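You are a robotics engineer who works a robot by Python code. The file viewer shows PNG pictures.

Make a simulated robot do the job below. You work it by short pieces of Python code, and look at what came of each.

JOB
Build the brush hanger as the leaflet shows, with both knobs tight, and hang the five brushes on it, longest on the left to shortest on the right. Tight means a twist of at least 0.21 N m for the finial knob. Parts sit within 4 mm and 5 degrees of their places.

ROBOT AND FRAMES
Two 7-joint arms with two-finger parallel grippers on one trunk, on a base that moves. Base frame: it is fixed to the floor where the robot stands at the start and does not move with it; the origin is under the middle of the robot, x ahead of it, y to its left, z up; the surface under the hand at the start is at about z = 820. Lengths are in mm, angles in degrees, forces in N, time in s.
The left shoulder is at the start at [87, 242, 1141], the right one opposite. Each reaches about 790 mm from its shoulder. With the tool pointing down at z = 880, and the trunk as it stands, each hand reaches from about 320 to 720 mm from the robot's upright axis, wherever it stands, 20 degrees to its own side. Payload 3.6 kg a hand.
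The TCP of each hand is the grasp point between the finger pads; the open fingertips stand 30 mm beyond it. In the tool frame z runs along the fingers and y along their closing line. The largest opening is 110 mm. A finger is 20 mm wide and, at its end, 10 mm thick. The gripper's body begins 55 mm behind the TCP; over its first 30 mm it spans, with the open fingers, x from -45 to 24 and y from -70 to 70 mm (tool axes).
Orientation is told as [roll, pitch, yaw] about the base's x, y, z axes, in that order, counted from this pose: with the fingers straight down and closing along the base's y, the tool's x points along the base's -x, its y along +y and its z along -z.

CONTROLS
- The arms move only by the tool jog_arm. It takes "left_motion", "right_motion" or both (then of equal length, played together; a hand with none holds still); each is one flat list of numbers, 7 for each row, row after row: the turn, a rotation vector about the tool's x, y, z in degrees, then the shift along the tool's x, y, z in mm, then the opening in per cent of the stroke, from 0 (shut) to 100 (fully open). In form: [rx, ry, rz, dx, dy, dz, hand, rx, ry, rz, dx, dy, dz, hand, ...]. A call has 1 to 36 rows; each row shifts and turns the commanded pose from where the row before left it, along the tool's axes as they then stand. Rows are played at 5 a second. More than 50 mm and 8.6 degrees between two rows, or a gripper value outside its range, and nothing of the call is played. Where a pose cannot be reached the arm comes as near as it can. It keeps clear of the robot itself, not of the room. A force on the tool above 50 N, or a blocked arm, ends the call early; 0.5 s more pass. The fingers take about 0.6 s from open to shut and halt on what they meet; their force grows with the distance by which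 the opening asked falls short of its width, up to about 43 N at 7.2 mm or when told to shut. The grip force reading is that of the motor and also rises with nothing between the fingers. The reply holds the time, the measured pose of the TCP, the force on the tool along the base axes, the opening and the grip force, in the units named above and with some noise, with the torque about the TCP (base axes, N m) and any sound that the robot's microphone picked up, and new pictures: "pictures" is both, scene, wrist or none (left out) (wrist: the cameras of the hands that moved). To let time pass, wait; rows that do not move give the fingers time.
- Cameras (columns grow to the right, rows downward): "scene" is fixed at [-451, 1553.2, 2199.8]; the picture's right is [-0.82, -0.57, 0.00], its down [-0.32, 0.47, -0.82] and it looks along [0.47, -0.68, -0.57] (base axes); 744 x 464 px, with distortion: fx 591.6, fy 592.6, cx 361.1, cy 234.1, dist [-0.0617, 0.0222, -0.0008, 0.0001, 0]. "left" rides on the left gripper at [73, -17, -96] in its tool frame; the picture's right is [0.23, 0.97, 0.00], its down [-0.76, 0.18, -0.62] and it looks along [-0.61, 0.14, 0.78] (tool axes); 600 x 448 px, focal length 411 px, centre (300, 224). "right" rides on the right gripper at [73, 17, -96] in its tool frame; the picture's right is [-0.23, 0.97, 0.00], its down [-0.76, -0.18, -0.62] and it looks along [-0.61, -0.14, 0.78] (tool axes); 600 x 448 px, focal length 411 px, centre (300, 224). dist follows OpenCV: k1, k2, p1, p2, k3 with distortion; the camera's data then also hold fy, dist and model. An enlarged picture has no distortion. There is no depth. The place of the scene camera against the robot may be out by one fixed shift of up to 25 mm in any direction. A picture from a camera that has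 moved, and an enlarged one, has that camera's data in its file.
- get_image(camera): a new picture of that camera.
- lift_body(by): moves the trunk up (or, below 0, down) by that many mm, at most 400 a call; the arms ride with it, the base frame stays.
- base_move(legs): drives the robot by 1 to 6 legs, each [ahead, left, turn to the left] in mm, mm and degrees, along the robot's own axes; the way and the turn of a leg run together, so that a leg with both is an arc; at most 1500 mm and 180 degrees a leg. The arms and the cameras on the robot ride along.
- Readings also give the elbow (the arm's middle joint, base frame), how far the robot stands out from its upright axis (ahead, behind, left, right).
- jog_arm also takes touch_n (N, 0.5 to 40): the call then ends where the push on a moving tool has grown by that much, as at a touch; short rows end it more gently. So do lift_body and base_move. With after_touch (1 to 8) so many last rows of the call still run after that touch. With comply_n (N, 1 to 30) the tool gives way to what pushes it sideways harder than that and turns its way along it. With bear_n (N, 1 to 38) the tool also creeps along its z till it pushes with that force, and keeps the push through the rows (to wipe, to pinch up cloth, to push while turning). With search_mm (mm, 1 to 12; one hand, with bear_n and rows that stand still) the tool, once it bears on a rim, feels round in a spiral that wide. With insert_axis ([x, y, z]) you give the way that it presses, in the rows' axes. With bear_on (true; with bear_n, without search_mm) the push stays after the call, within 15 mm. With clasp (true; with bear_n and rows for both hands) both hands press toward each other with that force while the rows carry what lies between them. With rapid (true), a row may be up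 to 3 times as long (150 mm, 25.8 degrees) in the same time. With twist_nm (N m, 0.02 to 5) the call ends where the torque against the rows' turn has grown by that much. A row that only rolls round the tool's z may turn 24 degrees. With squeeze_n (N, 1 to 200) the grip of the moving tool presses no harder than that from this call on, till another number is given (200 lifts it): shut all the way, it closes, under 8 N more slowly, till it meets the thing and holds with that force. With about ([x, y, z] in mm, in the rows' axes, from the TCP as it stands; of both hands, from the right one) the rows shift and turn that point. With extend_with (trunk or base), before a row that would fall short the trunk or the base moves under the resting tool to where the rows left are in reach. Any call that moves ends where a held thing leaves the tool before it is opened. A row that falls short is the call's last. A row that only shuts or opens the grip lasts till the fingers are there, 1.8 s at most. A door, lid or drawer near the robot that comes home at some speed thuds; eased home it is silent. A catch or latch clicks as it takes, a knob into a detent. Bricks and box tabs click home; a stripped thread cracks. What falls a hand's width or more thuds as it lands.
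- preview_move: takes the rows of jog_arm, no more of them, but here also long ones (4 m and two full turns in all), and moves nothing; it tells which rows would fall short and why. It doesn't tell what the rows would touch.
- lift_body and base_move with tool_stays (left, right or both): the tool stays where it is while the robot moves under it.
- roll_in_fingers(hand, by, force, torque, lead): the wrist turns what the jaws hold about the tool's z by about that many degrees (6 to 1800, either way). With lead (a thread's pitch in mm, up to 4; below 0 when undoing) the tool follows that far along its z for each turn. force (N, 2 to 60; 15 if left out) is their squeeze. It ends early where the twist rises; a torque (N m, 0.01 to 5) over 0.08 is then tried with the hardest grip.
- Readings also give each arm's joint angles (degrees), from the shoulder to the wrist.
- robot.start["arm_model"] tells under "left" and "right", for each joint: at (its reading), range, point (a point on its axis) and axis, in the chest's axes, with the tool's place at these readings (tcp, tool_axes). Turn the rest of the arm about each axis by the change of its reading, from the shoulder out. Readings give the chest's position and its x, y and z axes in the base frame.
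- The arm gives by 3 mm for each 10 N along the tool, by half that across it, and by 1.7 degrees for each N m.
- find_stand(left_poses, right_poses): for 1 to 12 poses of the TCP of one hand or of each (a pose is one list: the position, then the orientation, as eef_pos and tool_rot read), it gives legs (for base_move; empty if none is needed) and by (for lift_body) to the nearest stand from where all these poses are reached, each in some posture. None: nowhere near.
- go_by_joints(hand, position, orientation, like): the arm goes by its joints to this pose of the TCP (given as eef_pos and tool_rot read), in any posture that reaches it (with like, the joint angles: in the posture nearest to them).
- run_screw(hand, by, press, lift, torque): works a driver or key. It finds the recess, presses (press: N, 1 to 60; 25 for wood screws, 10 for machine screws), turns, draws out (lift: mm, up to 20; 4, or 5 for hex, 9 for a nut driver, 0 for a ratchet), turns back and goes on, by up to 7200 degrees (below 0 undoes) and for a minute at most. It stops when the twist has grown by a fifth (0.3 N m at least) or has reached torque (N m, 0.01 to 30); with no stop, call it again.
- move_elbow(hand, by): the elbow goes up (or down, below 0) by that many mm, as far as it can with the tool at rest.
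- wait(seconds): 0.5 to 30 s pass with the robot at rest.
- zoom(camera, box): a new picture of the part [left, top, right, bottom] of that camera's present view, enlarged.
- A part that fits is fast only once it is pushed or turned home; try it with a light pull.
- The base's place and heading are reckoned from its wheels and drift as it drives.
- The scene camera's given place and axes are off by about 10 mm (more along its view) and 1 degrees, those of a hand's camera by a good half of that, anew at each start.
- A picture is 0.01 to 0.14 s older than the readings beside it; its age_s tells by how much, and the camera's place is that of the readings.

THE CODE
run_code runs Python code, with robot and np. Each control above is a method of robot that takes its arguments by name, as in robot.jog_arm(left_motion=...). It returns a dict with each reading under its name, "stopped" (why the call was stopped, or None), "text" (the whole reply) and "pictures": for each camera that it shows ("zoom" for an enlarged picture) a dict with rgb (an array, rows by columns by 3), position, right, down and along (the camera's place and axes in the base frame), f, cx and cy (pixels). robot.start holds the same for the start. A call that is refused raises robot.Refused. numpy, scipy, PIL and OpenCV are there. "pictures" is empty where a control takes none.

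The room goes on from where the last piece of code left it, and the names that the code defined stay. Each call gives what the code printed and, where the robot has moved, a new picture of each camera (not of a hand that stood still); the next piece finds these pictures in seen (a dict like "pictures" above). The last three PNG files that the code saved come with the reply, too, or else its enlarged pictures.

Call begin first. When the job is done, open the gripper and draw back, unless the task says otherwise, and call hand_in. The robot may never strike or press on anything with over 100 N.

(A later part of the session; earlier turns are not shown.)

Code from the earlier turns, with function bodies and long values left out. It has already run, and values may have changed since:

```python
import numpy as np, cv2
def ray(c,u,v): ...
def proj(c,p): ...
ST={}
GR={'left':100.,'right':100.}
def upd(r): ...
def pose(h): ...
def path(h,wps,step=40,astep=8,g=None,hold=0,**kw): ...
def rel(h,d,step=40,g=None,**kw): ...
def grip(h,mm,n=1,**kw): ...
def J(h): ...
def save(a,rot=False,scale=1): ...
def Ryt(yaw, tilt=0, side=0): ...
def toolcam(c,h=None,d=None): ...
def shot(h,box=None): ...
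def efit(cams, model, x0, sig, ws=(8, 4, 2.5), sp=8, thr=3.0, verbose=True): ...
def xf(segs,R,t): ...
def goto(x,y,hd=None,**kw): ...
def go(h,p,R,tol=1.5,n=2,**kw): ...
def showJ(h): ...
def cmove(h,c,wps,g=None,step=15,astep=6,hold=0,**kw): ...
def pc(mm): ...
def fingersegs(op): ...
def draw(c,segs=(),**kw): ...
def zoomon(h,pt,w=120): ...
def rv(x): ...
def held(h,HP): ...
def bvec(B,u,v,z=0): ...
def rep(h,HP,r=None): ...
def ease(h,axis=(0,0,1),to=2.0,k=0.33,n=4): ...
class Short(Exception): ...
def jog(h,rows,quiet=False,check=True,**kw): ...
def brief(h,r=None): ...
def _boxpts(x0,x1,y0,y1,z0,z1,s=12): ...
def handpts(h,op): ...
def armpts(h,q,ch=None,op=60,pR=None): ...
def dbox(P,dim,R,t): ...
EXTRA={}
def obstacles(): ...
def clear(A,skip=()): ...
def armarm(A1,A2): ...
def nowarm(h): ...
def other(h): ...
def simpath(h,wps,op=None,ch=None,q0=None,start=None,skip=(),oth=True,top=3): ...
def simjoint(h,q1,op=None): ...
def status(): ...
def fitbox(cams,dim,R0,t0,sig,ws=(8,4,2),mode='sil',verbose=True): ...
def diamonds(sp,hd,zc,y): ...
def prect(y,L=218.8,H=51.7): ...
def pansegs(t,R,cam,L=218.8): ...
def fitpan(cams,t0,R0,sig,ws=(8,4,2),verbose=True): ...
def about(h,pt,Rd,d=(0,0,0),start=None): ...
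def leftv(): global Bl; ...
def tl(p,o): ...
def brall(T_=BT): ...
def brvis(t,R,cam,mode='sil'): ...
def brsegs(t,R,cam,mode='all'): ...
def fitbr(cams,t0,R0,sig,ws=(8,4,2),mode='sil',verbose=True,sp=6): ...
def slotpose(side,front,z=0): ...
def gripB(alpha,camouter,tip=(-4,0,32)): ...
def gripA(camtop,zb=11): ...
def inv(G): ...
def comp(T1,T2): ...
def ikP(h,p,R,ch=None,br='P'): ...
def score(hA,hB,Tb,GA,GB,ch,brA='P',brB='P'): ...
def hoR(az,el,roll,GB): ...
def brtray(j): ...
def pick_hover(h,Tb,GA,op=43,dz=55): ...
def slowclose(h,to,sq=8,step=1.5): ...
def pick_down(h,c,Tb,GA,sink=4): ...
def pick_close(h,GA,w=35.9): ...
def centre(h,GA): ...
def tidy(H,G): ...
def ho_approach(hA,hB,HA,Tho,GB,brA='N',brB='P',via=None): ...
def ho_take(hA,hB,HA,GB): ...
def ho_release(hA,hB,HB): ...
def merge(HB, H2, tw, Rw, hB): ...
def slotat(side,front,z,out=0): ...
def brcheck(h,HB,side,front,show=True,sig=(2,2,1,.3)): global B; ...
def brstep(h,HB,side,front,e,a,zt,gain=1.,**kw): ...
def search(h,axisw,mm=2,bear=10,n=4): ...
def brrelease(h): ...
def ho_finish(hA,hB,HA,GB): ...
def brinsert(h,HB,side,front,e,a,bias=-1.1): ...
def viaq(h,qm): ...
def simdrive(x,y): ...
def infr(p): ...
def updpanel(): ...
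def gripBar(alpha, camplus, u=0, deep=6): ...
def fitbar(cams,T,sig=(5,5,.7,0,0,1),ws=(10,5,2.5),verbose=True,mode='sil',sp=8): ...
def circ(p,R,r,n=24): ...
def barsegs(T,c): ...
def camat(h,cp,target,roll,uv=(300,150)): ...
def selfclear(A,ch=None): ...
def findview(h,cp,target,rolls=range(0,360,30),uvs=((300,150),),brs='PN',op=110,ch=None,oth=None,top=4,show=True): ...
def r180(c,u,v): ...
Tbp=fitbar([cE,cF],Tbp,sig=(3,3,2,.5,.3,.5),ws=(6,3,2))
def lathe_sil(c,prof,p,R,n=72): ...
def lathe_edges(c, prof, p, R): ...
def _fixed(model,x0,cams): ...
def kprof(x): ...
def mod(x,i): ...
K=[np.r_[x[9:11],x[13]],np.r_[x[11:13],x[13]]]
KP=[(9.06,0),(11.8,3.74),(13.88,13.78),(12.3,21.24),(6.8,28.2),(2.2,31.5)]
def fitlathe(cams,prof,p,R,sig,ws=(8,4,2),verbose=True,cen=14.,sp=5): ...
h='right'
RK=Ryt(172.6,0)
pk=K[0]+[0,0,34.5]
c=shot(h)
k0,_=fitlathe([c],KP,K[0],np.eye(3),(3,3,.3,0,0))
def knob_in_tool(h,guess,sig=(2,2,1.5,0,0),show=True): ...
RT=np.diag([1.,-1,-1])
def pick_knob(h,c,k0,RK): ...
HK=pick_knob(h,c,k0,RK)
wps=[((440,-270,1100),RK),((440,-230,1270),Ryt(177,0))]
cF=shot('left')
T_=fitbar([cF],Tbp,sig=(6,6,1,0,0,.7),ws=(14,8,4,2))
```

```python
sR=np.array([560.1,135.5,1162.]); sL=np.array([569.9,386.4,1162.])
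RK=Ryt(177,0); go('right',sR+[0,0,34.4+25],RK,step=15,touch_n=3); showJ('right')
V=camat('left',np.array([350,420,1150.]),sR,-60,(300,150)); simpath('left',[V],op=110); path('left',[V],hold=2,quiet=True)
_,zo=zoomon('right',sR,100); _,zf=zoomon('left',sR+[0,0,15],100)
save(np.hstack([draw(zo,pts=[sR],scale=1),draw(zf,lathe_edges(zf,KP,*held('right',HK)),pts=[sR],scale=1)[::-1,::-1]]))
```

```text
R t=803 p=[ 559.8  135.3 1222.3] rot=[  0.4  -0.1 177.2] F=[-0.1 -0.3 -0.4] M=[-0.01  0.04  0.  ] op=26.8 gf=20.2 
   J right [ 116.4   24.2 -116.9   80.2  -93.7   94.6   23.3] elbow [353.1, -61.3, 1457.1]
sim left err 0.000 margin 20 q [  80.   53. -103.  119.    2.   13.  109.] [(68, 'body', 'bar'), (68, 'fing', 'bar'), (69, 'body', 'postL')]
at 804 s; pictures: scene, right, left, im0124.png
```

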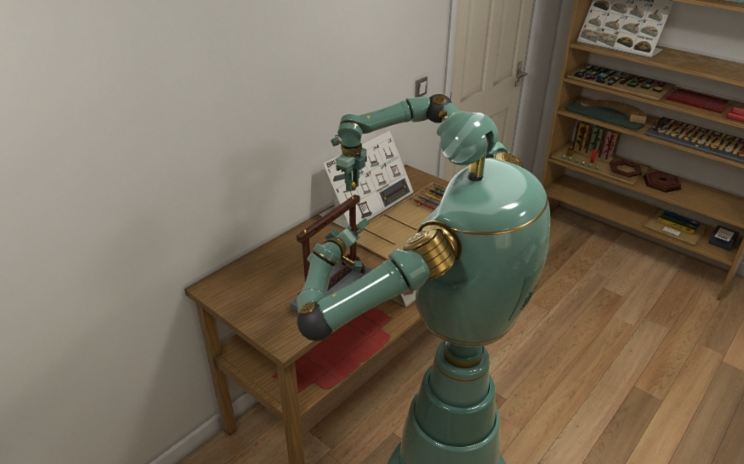

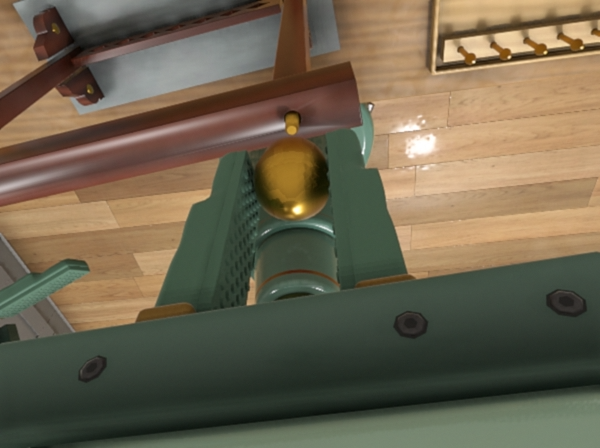

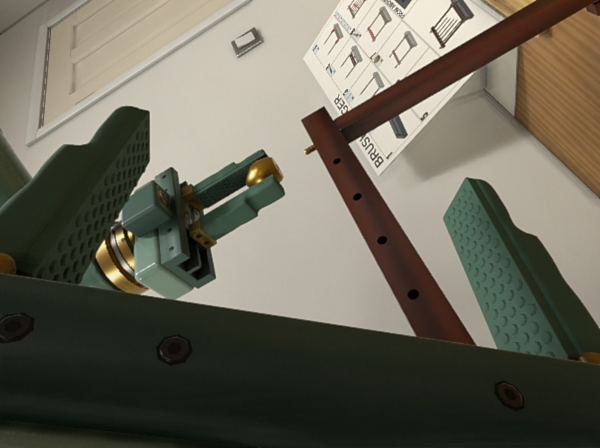

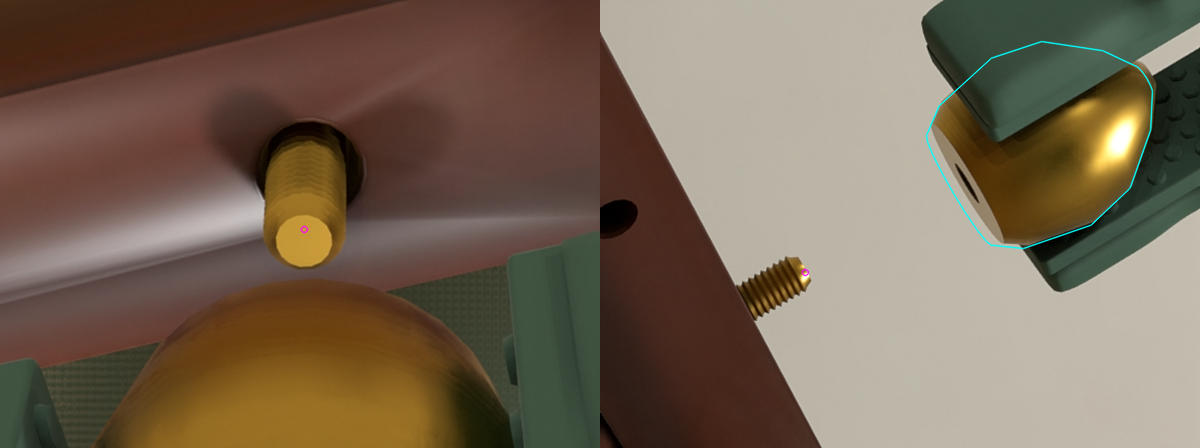

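```python
def offs(own,obs,hole):
    # own: (cam,u,v) of target in holder's camera; obs: (cam,(u,v) target,(u,v) held feature); hole: held feature in the room by the holder's pose
    A=[];b=[]
    if own is not None:
        o,d=ray(*own); M=np.eye(3)-np.outer(d,d); A.append(M); b.append(M@(o-hole))
    for c,ut,uh in obs:
        o,d1=ray(c,*ut); _,d2=ray(c,*uh); s=(hole-o)@d2; M=np.eye(3)-np.outer(d1,d1); A.append(M*1.5); b.append(M@(-s*d2)*1.5)
    x,res,_,_=np.linalg.lstsq(np.vstack(A),np.concatenate(b),rcond=None); print('target - held',x,'res',np.sqrt(res)); return x
f180=lambda u,v:(599-u,447-v)
hole=comp((zo['tp'],zo['tR']),HK)[0]
d=offs((zo,304,241),[(zf,f180(207,274),f180(366,182))],hole)
rel('right',d+[0,0,3.5],step=3,touch_n=2,hold=2)
_,zf=zoomon('left',sR+[0,0,5],70)
VE2=camat('left',np.array([520,520,1175.]),sR,0,(300,150)); 
save(zf,rot=True)
```

```text
target - held [ -0.41   0.95 -26.44] res [0.43]
R t=806 p=[ 561.2  137.5 1198.5] rot=[  0.5  -0.4 177.2] F=[ 0.2  0.4 -1.3] M=[0.   0.   0.04] op=26.8 gf=19.9
at 806 s; pictures: scene, right, im0125.png
```

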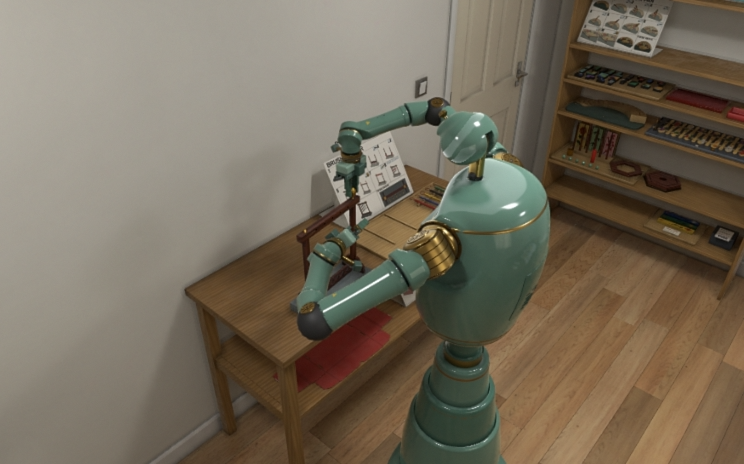

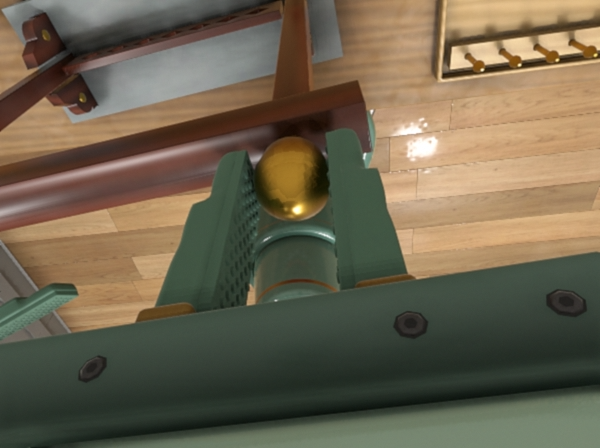

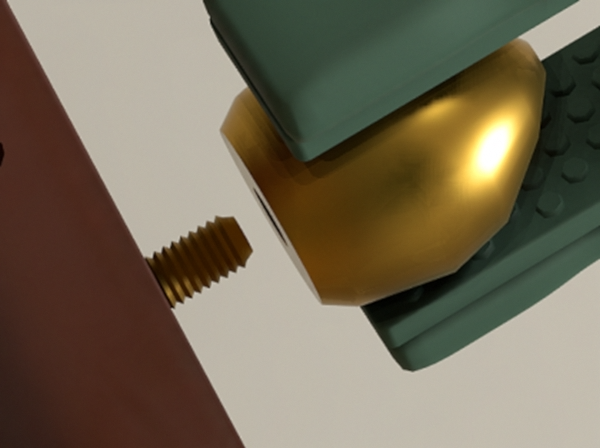

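```python
VE2=camat('left',np.array([590,640,1200.]),sR,0,(300,150)); VM2=camat('left',np.array([420,610,1190.]),sR,-30)
simpath('left',[VM2,VE2],op=110); path('left',[VM2,VE2],hold=2,quiet=True)
_,ze=zoomon('left',sR+[0,0,5],60); _,zo=zoomon('right',sR,100)
save(np.hstack([ze['rgb'][::-1,::-1],zo['rgb']]))
```

```text
sim left err 0.000 margin 27 q [ 82.  45. -77.  62. -72.  97.  55.] [(45, 'fing', 'bar'), (51, 'fing', 'postL'), (65, 'body', 'bar')]
at 809 s; pictures: scene, left, im0126.png
```

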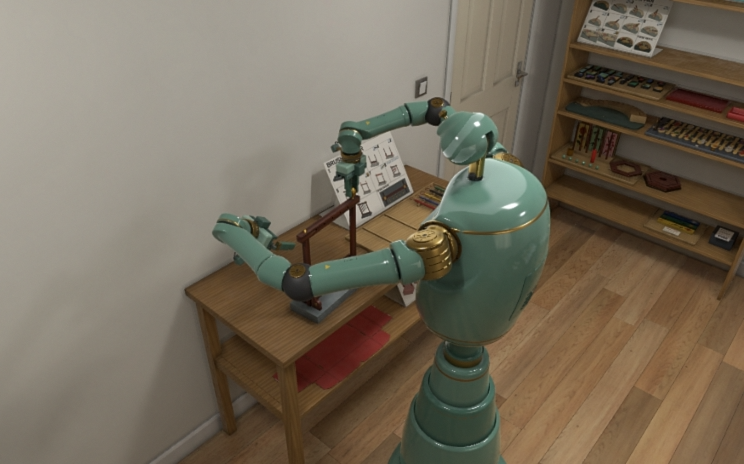

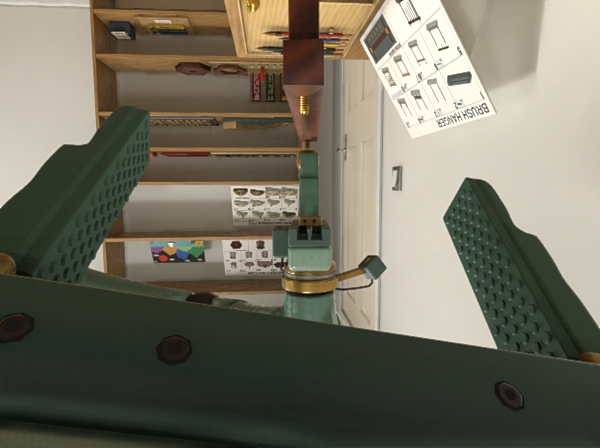

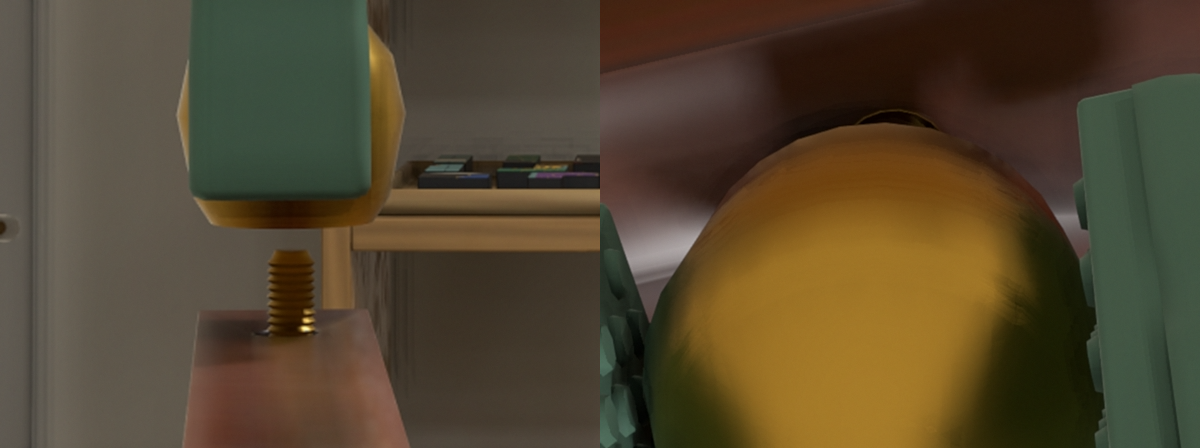

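```python
h='right'; z0=pose(h)[0][2]
r=rel(h,[0.2,0,-7],step=.8,touch_n=2.5,hold=1)
_,ze=zoomon('left',sR+[0,0,5],60); save(ze,rot=True); print(z0-pose(h)[0][2])
```

```text
R t=811 p=[ 560.8  136.8 1190. ] rot=[  0.5  -0.5 177.2] F=[0.6 0.  0.3] M=[ 0.01  0.03 -0.01] op=26.8 gf=20.3 
8.799999999999955
at 811 s; pictures: scene, right, im0127.png
```

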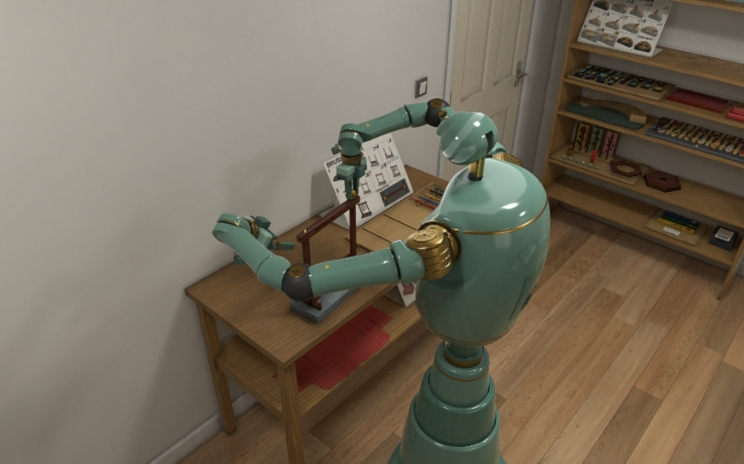

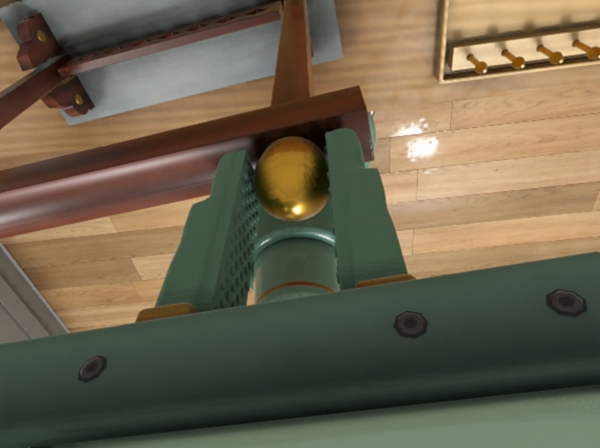

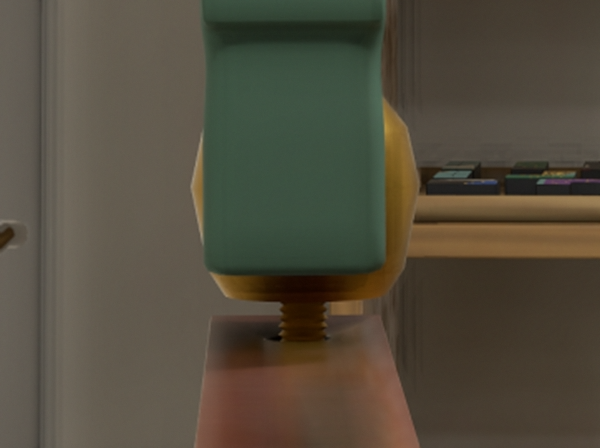

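```python
showJ(h)
rows=[[0,0,10,0,0,0,0]]*11
r=jog(h,rows,bear_n=4,about=[-1.2,0,30],twist_nm=.15); showJ(h)
_,ze=zoomon('left',sR+[0,0,5],60); save(ze,rot=True)
```

```text
J right [ 113.2   24.4 -117.1   81.4  -95.    91.1   26.1] elbow [358.6, -61.3, 1438.9]
R t=814 p=[ 558.1  135.2 1190.2] rot=[ 0.3 -0.1 66.8] F=[1.  0.2 3.5] M=[ 0.07 -0.01  0.05] op=26.8 gf=20.7 
   J right [ 110.5   26.1 -113.    82.1  -99.3   93.7  136.5] elbow [357.5, -68.8, 1430.5]
at 814 s; pictures: scene, right, im0128.png
```

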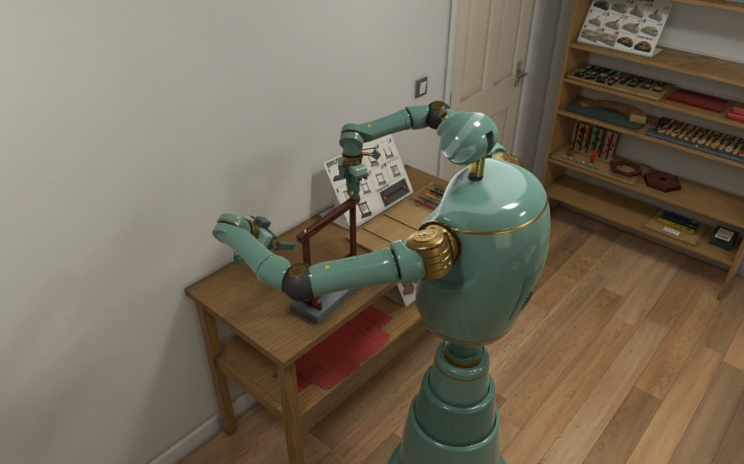

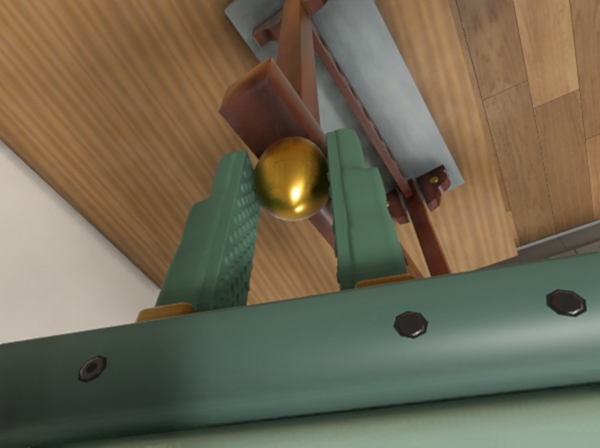

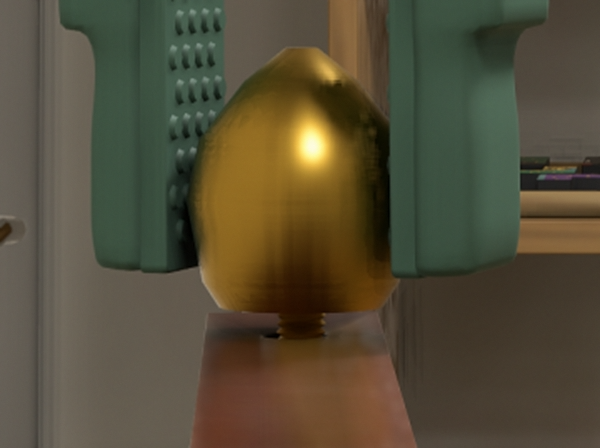

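```python
def centre_knob(h,zt=35.,bias=(-0.6,0),n=3):
    g=np.array([0,0,zt])
    for i in range(n):
        T=knob_in_tool(h,(g,RT),show=(i==0)); print('knob in tool',T[0]); d=T[0]+[bias[0],bias[1],-zt]
        if np.abs(d[:2]).max()<.4 and abs(d[2])<1.2: break
        jog(h,[[0,0,0,*d,GR[h]]]+[[0]*6+[GR[h]]]*2,quiet=True,touch_n=4)
grip(h,38,n=2,quiet=True); p,R=pose(h); path(h,[(None,Ryt(130,0)),(sR*[1,1,0]+[0,0,p[2]+.5],Ryt(200,0))],hold=2,touch_n=4); showJ(h)
centre_knob(h)
_,ze=zoomon('left',sR+[0,0,5],60); save(ze,rot=True)
```

```text
R t=819 p=[ 560.9  136.7 1190.1] rot=[   0.1   -0.1 -159.8] F=[ 0.7 -0.6 -0.8] M=[-0.02  0.03  0.03] op=38.1 gf=0.1 
   J right [ 112.5   25.1 -116.2   81.8  -96.    91.2    3.6] elbow [357.3, -66.3, 1440.8]
fit [0.61 0.85 0.38 0.   0.  ] n [67] med 0.33 sd [0.07 0.03 0.13]
knob in tool [ 0.61 -0.85 34.62]
fit [ 0.24 -0.16  0.84  0.    0.  ] n [70] med 0.31 sd [0.07 0.02 0.12]
knob in tool [ 0.24  0.16 34.16]
at 820 s; pictures: scene, right, im0129.png, im0130.png
```

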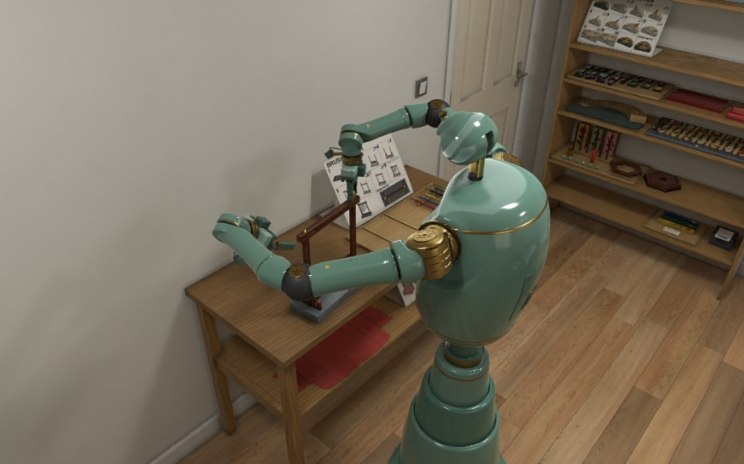

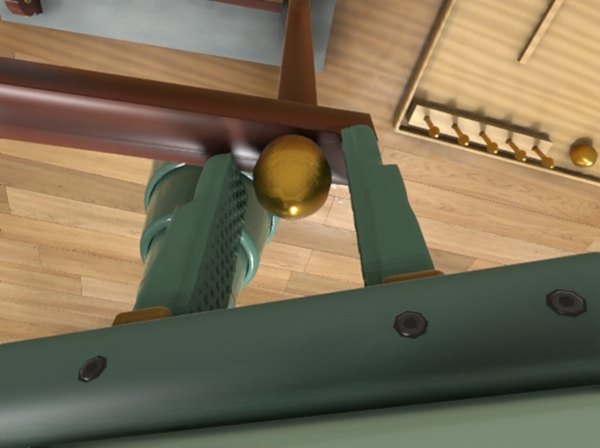

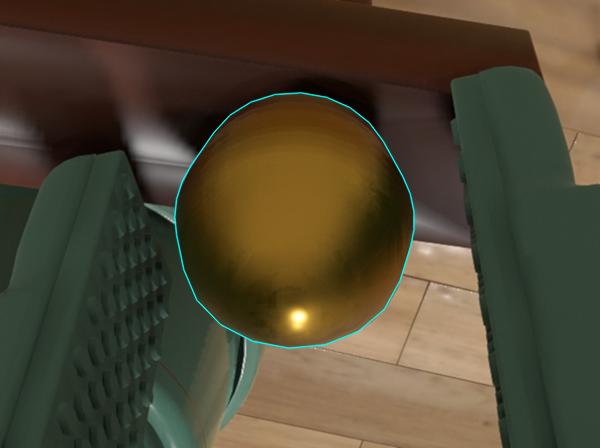

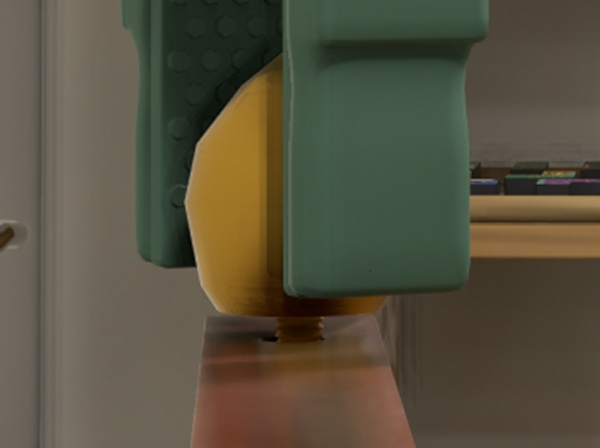

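```python
rel(h,[0,0,1.2],quiet=True,hold=1)
def roll(h,**kw):
    r=upd(robot.roll_in_fingers(hand=h,**kw)); GR[h]=pc(ST[h+'_opening']); brief(h,r); print('   stopped:',r['stopped']); showJ(h); return r
r=roll(h,by=720,force=15,torque=0.28,lead=1.0)
_,ze=zoomon('left',sR+[0,0,5],60); save(ze,rot=True)
```

```text
R t=867 p=[ 559.2  138.3 1190.6] rot=[   0.6    0.2 -159.8] F=[0.2 0.7 0. ] M=[ 0.   -0.04 -0.02] op=42.6 gf=0.0 
   > fingers rolled: 720.0
   > strokes: 6
   stopped: None
   J right [ 109.3   26.3 -110.8   82.6 -102.5   95.2    4. ] elbow [363.0, -71.6, 1424.5]
at 867 s; pictures: scene, right, im0131.png
```

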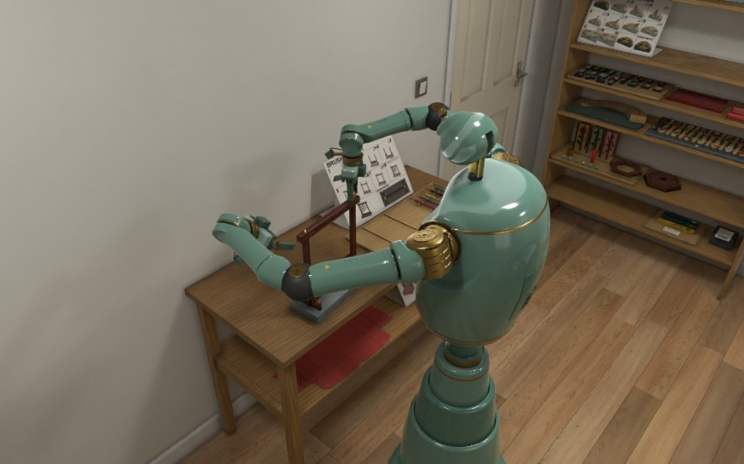

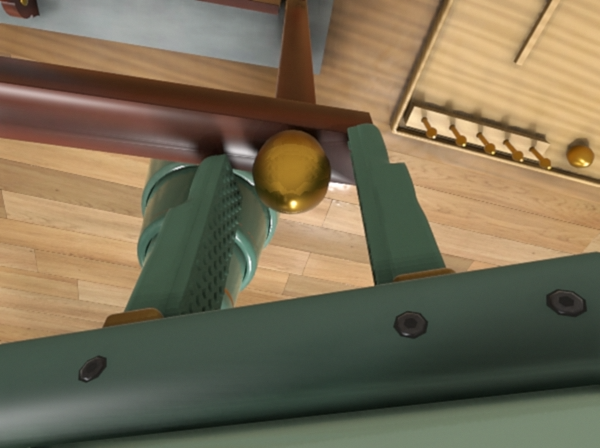

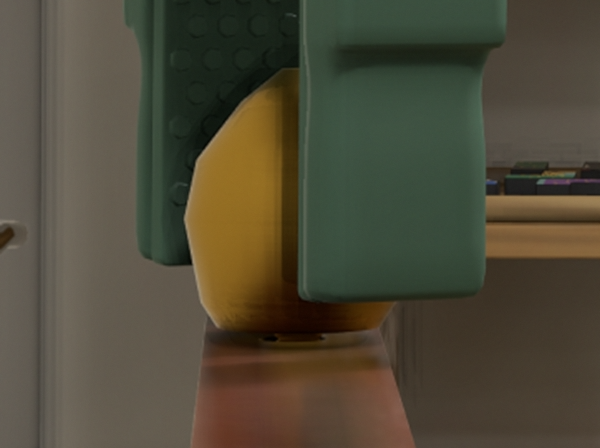

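```python
centre_knob(h,zt=35)
r=roll(h,by=900,force=15,torque=0.28,lead=1.0)
_,ze=zoomon('left',sR+[0,0,5],60); save(ze,rot=True)
```

```text
fit [ 1.17 -0.18 -1.04  0.    0.  ] n [66] med 0.28 sd [0.07 0.02 0.13]
knob in tool [ 1.17  0.18 36.04]
fit [ 0.59 -0.03 -0.44  0.    0.  ] n [67] med 0.30 sd [0.08 0.02 0.13]
knob in tool [ 0.59  0.03 35.44]
R t=927 p=[ 558.6  137.4 1189.5] rot=[  0.1   0.4 142.2] F=[-0.3 -0.2  0.1] M=[-0.02 -0.01  0.03] op=42.4 gf=0.2 STOP: the twist at the wrist rose to the torque asked for
   > fingers rolled: 777.0
   > strokes: 7
   stopped: the twist at the wrist rose to the torque asked for
   J right [ 105.2   27.6 -104.3   82.6 -109.   100.6   60.2] elbow [362.2, -76.9, 1405.5]
at 927 s; pictures: scene, right, im0132.png, im0133.png
```

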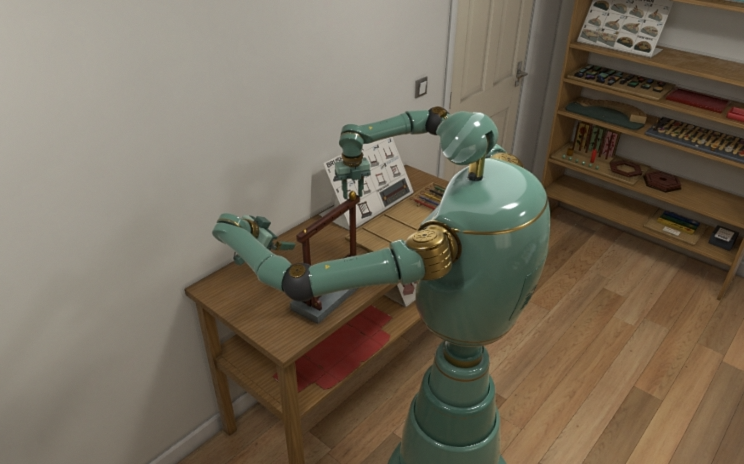

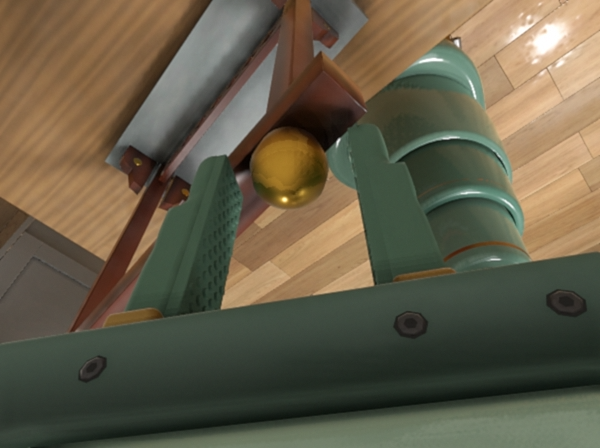

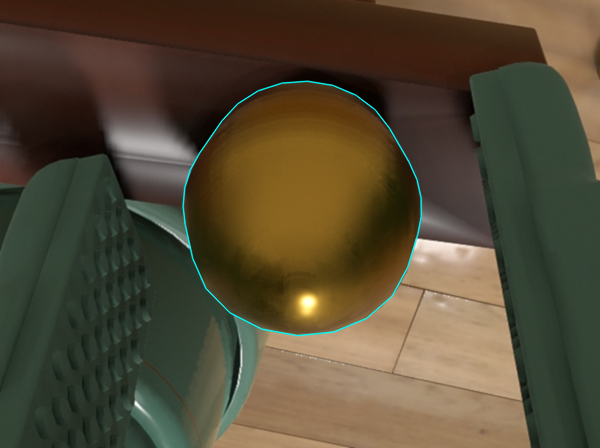

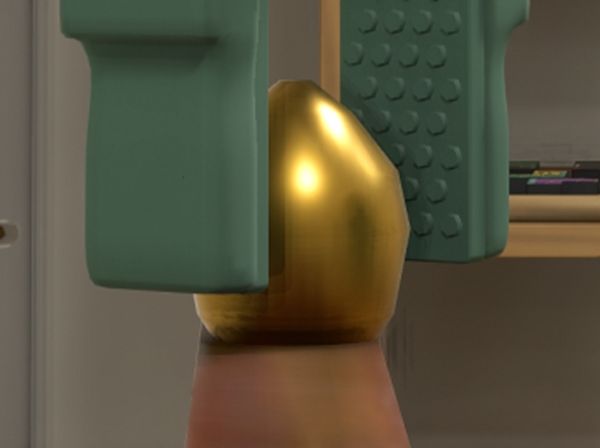

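```python
def meanFM(h,n=5):
    F=[];M=[];Y=[]
    for i in range(n):
        upd(robot.wait(seconds=0.5)); F.append(ST[h+'_contact_force']); M.append(ST[h+'_moment']); Y.append(ST[h+'_tool_rot'][2])
    return np.mean(F,0),np.mean(M,0),np.mean(Y)
def torquecheck(h,goal=.30,maxsteps=25):
    centre_knob(h,zt=34.5)
    F0,M0,_=meanFM(h); print('free',F0,M0)
    jog(h,[[0]*6+[0]]*2,squeeze_n=8,quiet=True); jog(h,[[0]*6+[0]]*2,squeeze_n=200)
    for i in range(maxsteps):
        F,M,Y=meanFM(h,3); tq=(M-M0)[2]; print(i,'yaw %.1f'%Y,'twist %.3f'%tq,F-F0,M-M0)
        if tq>=goal: break
        r=jog(h,[[0,0,1.5 if tq<goal-.1 else .8,0,0,0,0]],quiet=True)
        if 'sound' in r['text']: break
    r=grip(h,42,n=2)
torquecheck(h)
```

```text
fit [ 1.62  0.2  -1.92  0.    0.  ] n [34] med 0.98 sd [0.15 0.07 0.33]
knob in tool [ 1.62 -0.2  36.42]
fit [ 1.12 -0.03 -0.85  0.    0.  ] n [76] med 0.39 sd [0.07 0.03 0.13]
knob in tool [ 1.12  0.03 35.35]
fit [ 1.12  0.41 -0.36  0.    0.  ] n [77] med 0.43 sd [0.07 0.03 0.13]
knob in tool [ 1.12 -0.41 34.86]
free [ 0.   -0.1   0.14] [-0.    0.01 -0.01]
R t=934 p=[ 559.7  137.1 1185.3] rot=[  0.2   0.3 142.2] F=[-0.2 -0.7 -0.5] M=[-0.01 -0.06  0.  ] op=26.3 gf=41.6 
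0 yaw 142.2 twist 0.009 [ 0.17 -0.77 -0.01] [ 0.   -0.04  0.01]
1 yaw 141.4 twist 0.046 [ 0.27 -0.3  -0.27] [-0.01 -0.03  0.05]
2 yaw 139.8 twist 0.193 [-0.73 -1.83 -0.04] [-0.19  0.14  0.19]
3 yaw 138.5 twist 0.173 [ 0.17 -0.67 -0.11] [-0.01  0.03  0.17]
4 yaw 137.0 twist 0.159 [-0.2  -1.8  -0.51] [-0.03 -0.02  0.16]
5 yaw 135.5 twist 0.199 [-0.63 -0.73 -0.57] [0.01 0.02 0.2 ]
6 yaw 133.7 twist 0.179 [ 0.3  -0.27 -2.77] [ 0.03 -0.06  0.18]
7 yaw 132.3 twist 0.129 [ 0.27  0.03 -0.57] [ 0.   -0.02  0.13]
8 yaw 130.8 twist 0.189 [-0.23  1.07 -3.44] [ 0.03 -0.05  0.19]
9 yaw 129.5 twist 0.183 [-0.47  0.13 -2.81] [-0.02 -0.01  0.18]
10 yaw 127.8 twist 0.173 [ 0.47  0.33 -3.11] [ 0.02 -0.04  0.17]
11 yaw 126.5 twist 0.146 [ 0.03 -0.27 -0.54] [-0.03 -0.09  0.15]
12 yaw 125.0 twist 0.189 [-0.17 -0.3  -0.34] [-0.01  0.01  0.19]
13 yaw 123.4 twist 0.216 [-0.47 -0.7  -0.47] [0.   0.02 0.22]
14 yaw 122.6 twist 0.169 [ 0.5  -1.1  -0.37] [-0.01 -0.03  0.17]
15 yaw 121.2 twist 0.189 [-0.73 -0.7  -0.31] [ 0.   -0.    0.19]
16 yaw 119.7 twist 0.206 [-0.57 -1.6   0.03] [-0.05 -0.03  0.21]
17 yaw 118.9 twist 0.169 [-0.87 -0.77  0.03] [-0.1   0.15  0.17]
18 yaw 117.2 twist 0.229 [-0.07 -2.23 -0.44] [-0.03 -0.    0.23]
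19 yaw 116.3 twist 0.186 [ 0.03 -0.8  -0.31] [-0.01 -0.11  0.19]
20 yaw 115.2 twist 0.203 [-0.93 -1.17 -0.31] [0.   0.02 0.2 ]
21 yaw 114.2 twist 0.166 [-0.13 -0.33 -0.07] [0.02 0.01 0.17]
22 yaw 112.8 twist 0.196 [-0.67 -0.1  -0.17] [ 0.01 -0.01  0.2 ]
23 yaw 111.3 twist 0.203 [-0.63 -0.97  0.03] [ 0.01 -0.04  0.2 ]
24 yaw 110.5 twist 0.186 [-0.47 -0.23 -0.04] [-0.02  0.03  0.19]
R t=985 p=[ 560.   137.1 1187.2] rot=[  0.1   0.2 108.5] F=[-0.5  0.2 -0.3] M=[-0.01 -0.01  0.01] op=42.1 gf=0.0
at 985 s; pictures: scene, right, im0134.png
```

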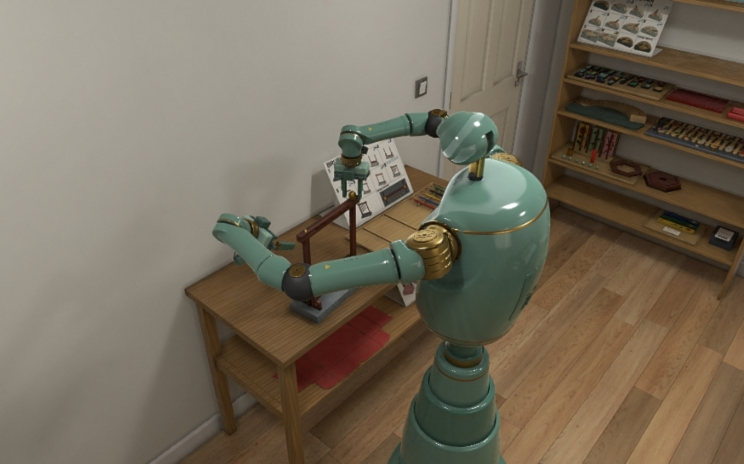

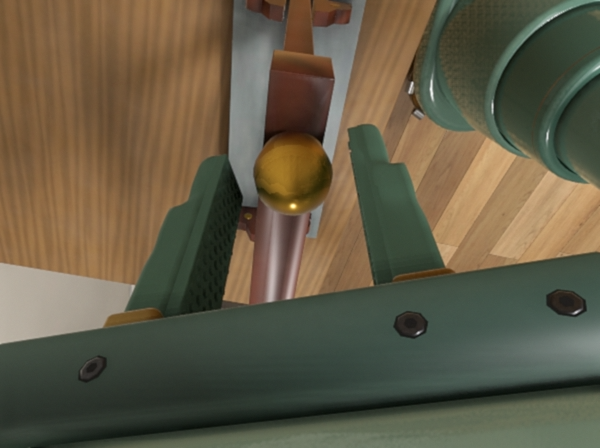

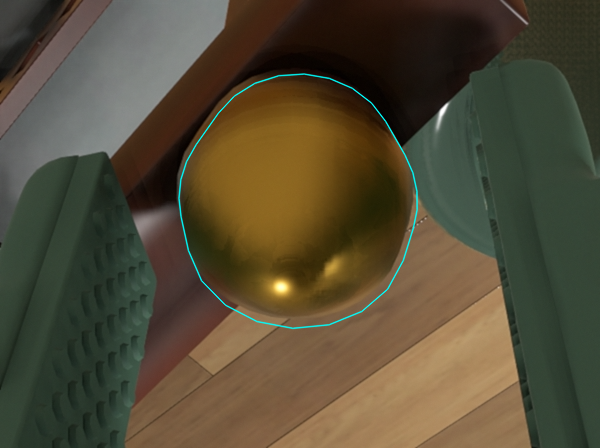

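```python
p,R=pose(h); path(h,[(None,Ryt(170,0)),(None,Ryt(230,0))],hold=2,quiet=True); centre_knob(h,zt=34.5,n=2)
F0,M0,_=meanFM(h)
jog(h,[[0]*6+[0]]*2,squeeze_n=8,quiet=True); jog(h,[[0]*6+[0]]*2,squeeze_n=200)
for i in range(6):
    r=jog(h,[[0,0,2,0,0,0,0]]*10,twist_nm=.33 if i==0 else .2,quiet=True); m=ST[h+'_moment'][2]
    F,M,Y=meanFM(h,3); print(i,'yaw %.1f'%Y,'at once %.2f'%m,'twist %.3f'%(M-M0)[2],F-F0,M-M0,ST[h+'_opening'])
    if r['stopped'] or (M-M0)[2]>.27: break
print(r['text'])
```

```text
fit [ 0.56 -0.31 -0.67  0.    0.  ] n [86] med 0.30 sd [0.06 0.02 0.1 ]
knob in tool [ 0.56  0.31 35.17]
R t=994 p=[ 558.9  137.6 1186.5] rot=[   0.2    0.3 -129.9] F=[0.  0.8 3. ] M=[0.   0.03 0.01] op=26.4 gf=41.7 
R t=995 p=[ 559.5  137.5 1186.1] rot=[   0.2    0.1 -132.1] F=[0.1 0.1 0.4] M=[-0.03  0.03 -0.01] op=26.4 gf=41.5 STOP: stopped in row 3 (right hand): the torque grew by the amount asked; the commanded pose is now the measured one
0 yaw -132.1 at once -0.01 twist 0.005 [-0.33 -0.03  1.75] [0.04 0.03 0.  ] 26.4
time: 995.4
left_eef_pos: [580.1, 517.4, 1214.1]
left_tool_rot: [19.8, -54.8, -116.6]
left_contact_force: [-0.4, 0.5, -0.3]
left_moment: [-0.02, -0.02, -0.01]
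left_opening: 110.0
left_grip_force: 0.1
left_joint angles: [78.0, 45.3, -69.3, 64.6, -77.9, 98.2, 58.0]
left_elbow: [301.9, 726.7, 1299.1]
right_eef_pos: [559.5, 137.5, 1186.1]
right_tool_rot: [0.2, 0.1, -132.1]
right_contact_force: [0.1, 0.1, 0.4]
right_moment: [-0.03, 0.03, -0.01]
right_opening: 26.4
right_grip_force: 41.5
right_joint angles: [107.9, 26.7, -109.3, 82.1, -103.5, 96.0, -24.4]
right_elbow: [365.1, -70.7, 1419.6]
right joints allow a turn about the tool's z of: [200.0, -140.0]
trunk travel left (down, up): [-463.0, 300.0]
robot x, y, heading: [40.7, 279.9, 0.7]
stands out: [616.0, 315.0, 515.0, 432.0]
chest position: [54.7, 282.4, 1349.9]
chest axes: [[0.9991, 0.0125, -0.0416], [-0.0125, 0.9999, -0.0001], [0.0416, 0.0007, 0.9991]]
stopped in row 3 (right hand): the torque grew by the amount asked; the commanded pose is now the measured one
at 997 s; pictures: scene, right, im0135.png
```

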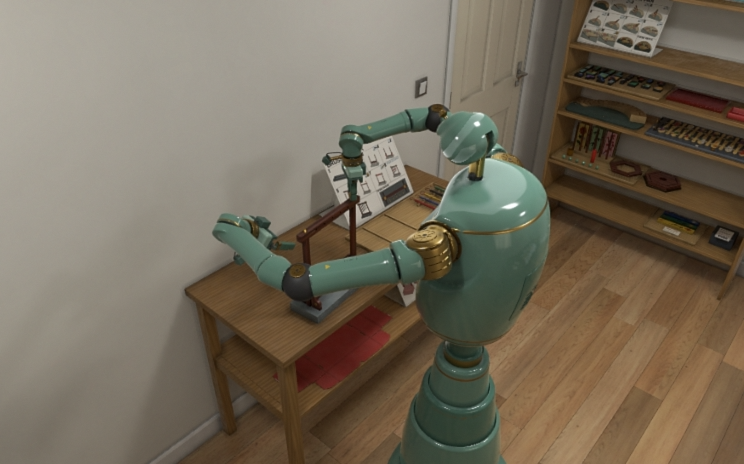

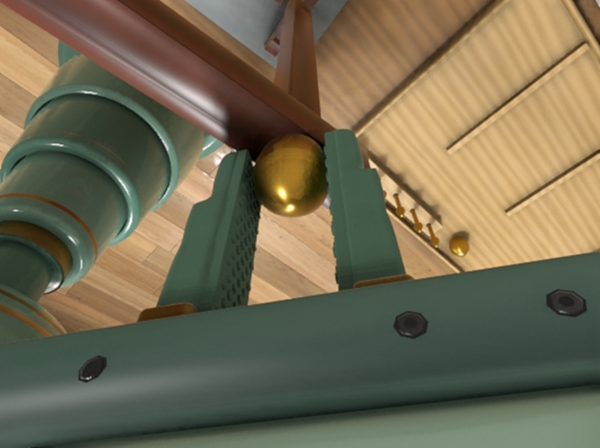

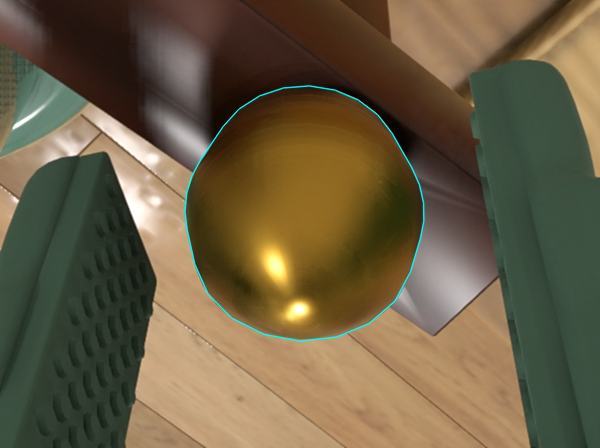

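```python
def series(n=8):
    o=[(ST['time'],ST[h+'_moment'][2],ST[h+'_tool_rot'][2])]
    for i in range(n): upd(robot.wait(seconds=0.5)); o.append((ST['time'],ST[h+'_moment'][2],ST[h+'_tool_rot'][2]))
    o=np.array(o); print('  t',o[:,0]-o[0,0],'\n  Mz',o[:,1],'\n  yaw',o[:,2])
for a in(1,1,2,3):
    jog(h,[[0,0,a,0,0,0,0]],quiet=True); print(a); series()
```

```text
1
  t [0.  0.5 1.  1.5 2.  2.5 3.  3.5 4. ] 
  Mz [ 0.05  0.01 -0.02  0.02  0.03  0.04  0.02  0.01 -0.01] 
  yaw [-133.3 -133.3 -133.3 -133.3 -133.3 -133.3 -133.3 -133.3 -133.3]
1
  t [0.  0.5 1.  1.5 2.  2.5 3.  3.5 4. ] 
  Mz [0.15 0.16 0.14 0.13 0.12 0.1  0.12 0.16 0.09] 
  yaw [-133.9 -133.9 -134.  -134.  -134.  -134.  -134.  -134.  -134.1]
2
  t [0.  0.5 1.  1.5 2.  2.5 3.  3.5 4. ] 
  Mz [0.4  0.26 0.23 0.17 0.19 0.13 0.1  0.11 0.16] 
  yaw [-135.2 -135.6 -135.7 -135.8 -136.  -136.  -136.  -136.  -136. ]
3
  t [0.  0.5 1.  1.5 2.  2.6 3.1 3.6 4.1] 
  Mz [0.42 0.28 0.19 0.16 0.09 0.12 0.12 0.08 0.06] 
  yaw [-138.5 -138.9 -139.  -139.  -139.  -139.  -139.  -139.  -139. ]
at 1015 s; pictures: scene, right
```

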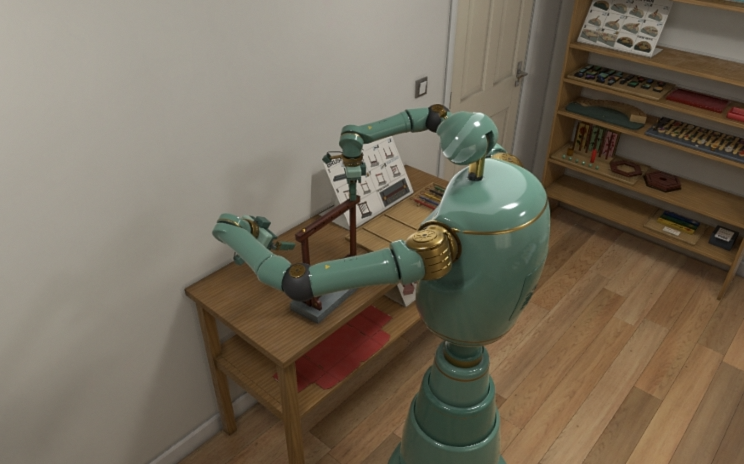

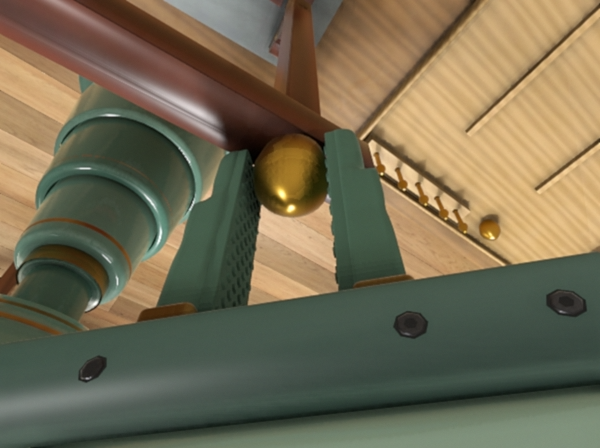

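```python
grip(h,44,n=2,quiet=True); rel(h,[0,0,60],step=15,touch_n=4,quiet=True)
EXTRA['knobR']=([28,28,32],np.eye(3),sR+[0,0,5])
path(h,[((480,60,1270),Ryt(177,0))])
path('left',[camat('left',np.array([480,660,1200.]),sR,-10,(300,150))],quiet=True)
if simdrive(-60,280)>40: goto(-60,280)
if simdrive(-60,-20)>40: goto(-60,-20,0)
status()
RK=Ryt(172.6,0); pk=K[1]+[0,0,34.5]
wps=[((415,-235,1100),RK),(pk+[0,0,90],RK),(pk+[0,0,50],RK)]
simpath(h,wps,op=45); path(h,wps,g=pc(42),hold=2); showJ(h)
c=shot(h); save(draw(c,lathe_edges(c,KP,K[1],np.eye(3))))
```

```text
R t=1020 p=[ 477.8   58.6 1269.1] rot=[ -0.1   0.2 176.6] F=[ 0.9 -0.3 -0.2] M=[0.02 0.   0.02] op=44.1 gf=0.2 
simdrive [(86, 'right', 'fing', 'knobR'), (103, 'right', 'fing', 'postR'), (107, 'right', 'fing', 'bar')]
drive [-56.0, 280.6, 0.5] None t 1023.4
simdrive [(92, 'left', 'fing', 'bar'), (94, 'left', 'fing', 'postL'), (103, 'left', 'fing', 'knobR')]
drive [-62.9, -15.9, 0.5] None t 1025.8
L t=1026 p=[ 399.5  244.1 1212.6] rot=[  2.2 -58.2 -89.9] F=[-0.2  0.3  0.8] M=[-0.03  0.04 -0.02] op=110.0 gf=0.1 
   J left [ 68.2  64.  -63.7  92.3 -70.5  82.5  84.4] elbow [118.2, 497.2, 1293.8]
   clear [(94, 'fing', 'bar'), (106, 'fing', 'knobR'), (113, 'body', 'bar')]
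R t=1026 p=[ 372.9 -235.8 1270.8] rot=[ -0.1   0.3 176.8] F=[1.  0.  0.2] M=[ 0.   -0.01  0.03] op=44.1 gf=0.1 
   J right [ 120.6   46.4 -106.8  104.3 -105.3  108.4   24.1] elbow [188.0, -461.8, 1451.0]
   clear [(363, 'fing', 'bar'), (363, 'fing', 'pegs'), (366, 'body', 'knobR')]
   arms [(363, 'upper', 'upper'), (408, 'fing', 'body')] robot [-62.9, -15.9, 0.5] [-48.4, -11.2, 1349.1]
sim right err 0.000 margin 40 q [  72.   31. -105.   71. -120.   71.   33.] [(19, 'fing', 'pegs'), (59, 'fing', 'table'), (72, 'body', 'pegs')]
R t=1028 p=[ 434.4 -235.2  904.3] rot=[  0.   -0.3 172.7] F=[0.3 0.4 0.5] M=[0. 0. 0.] op=42.2 gf=0.0 
   J right [  73.7   30.2 -108.6   69.5 -115.4   68.9   32.7] elbow [239.0, -387.6, 1249.9]
at 1028 s; pictures: scene, right, left, im0136.png
```

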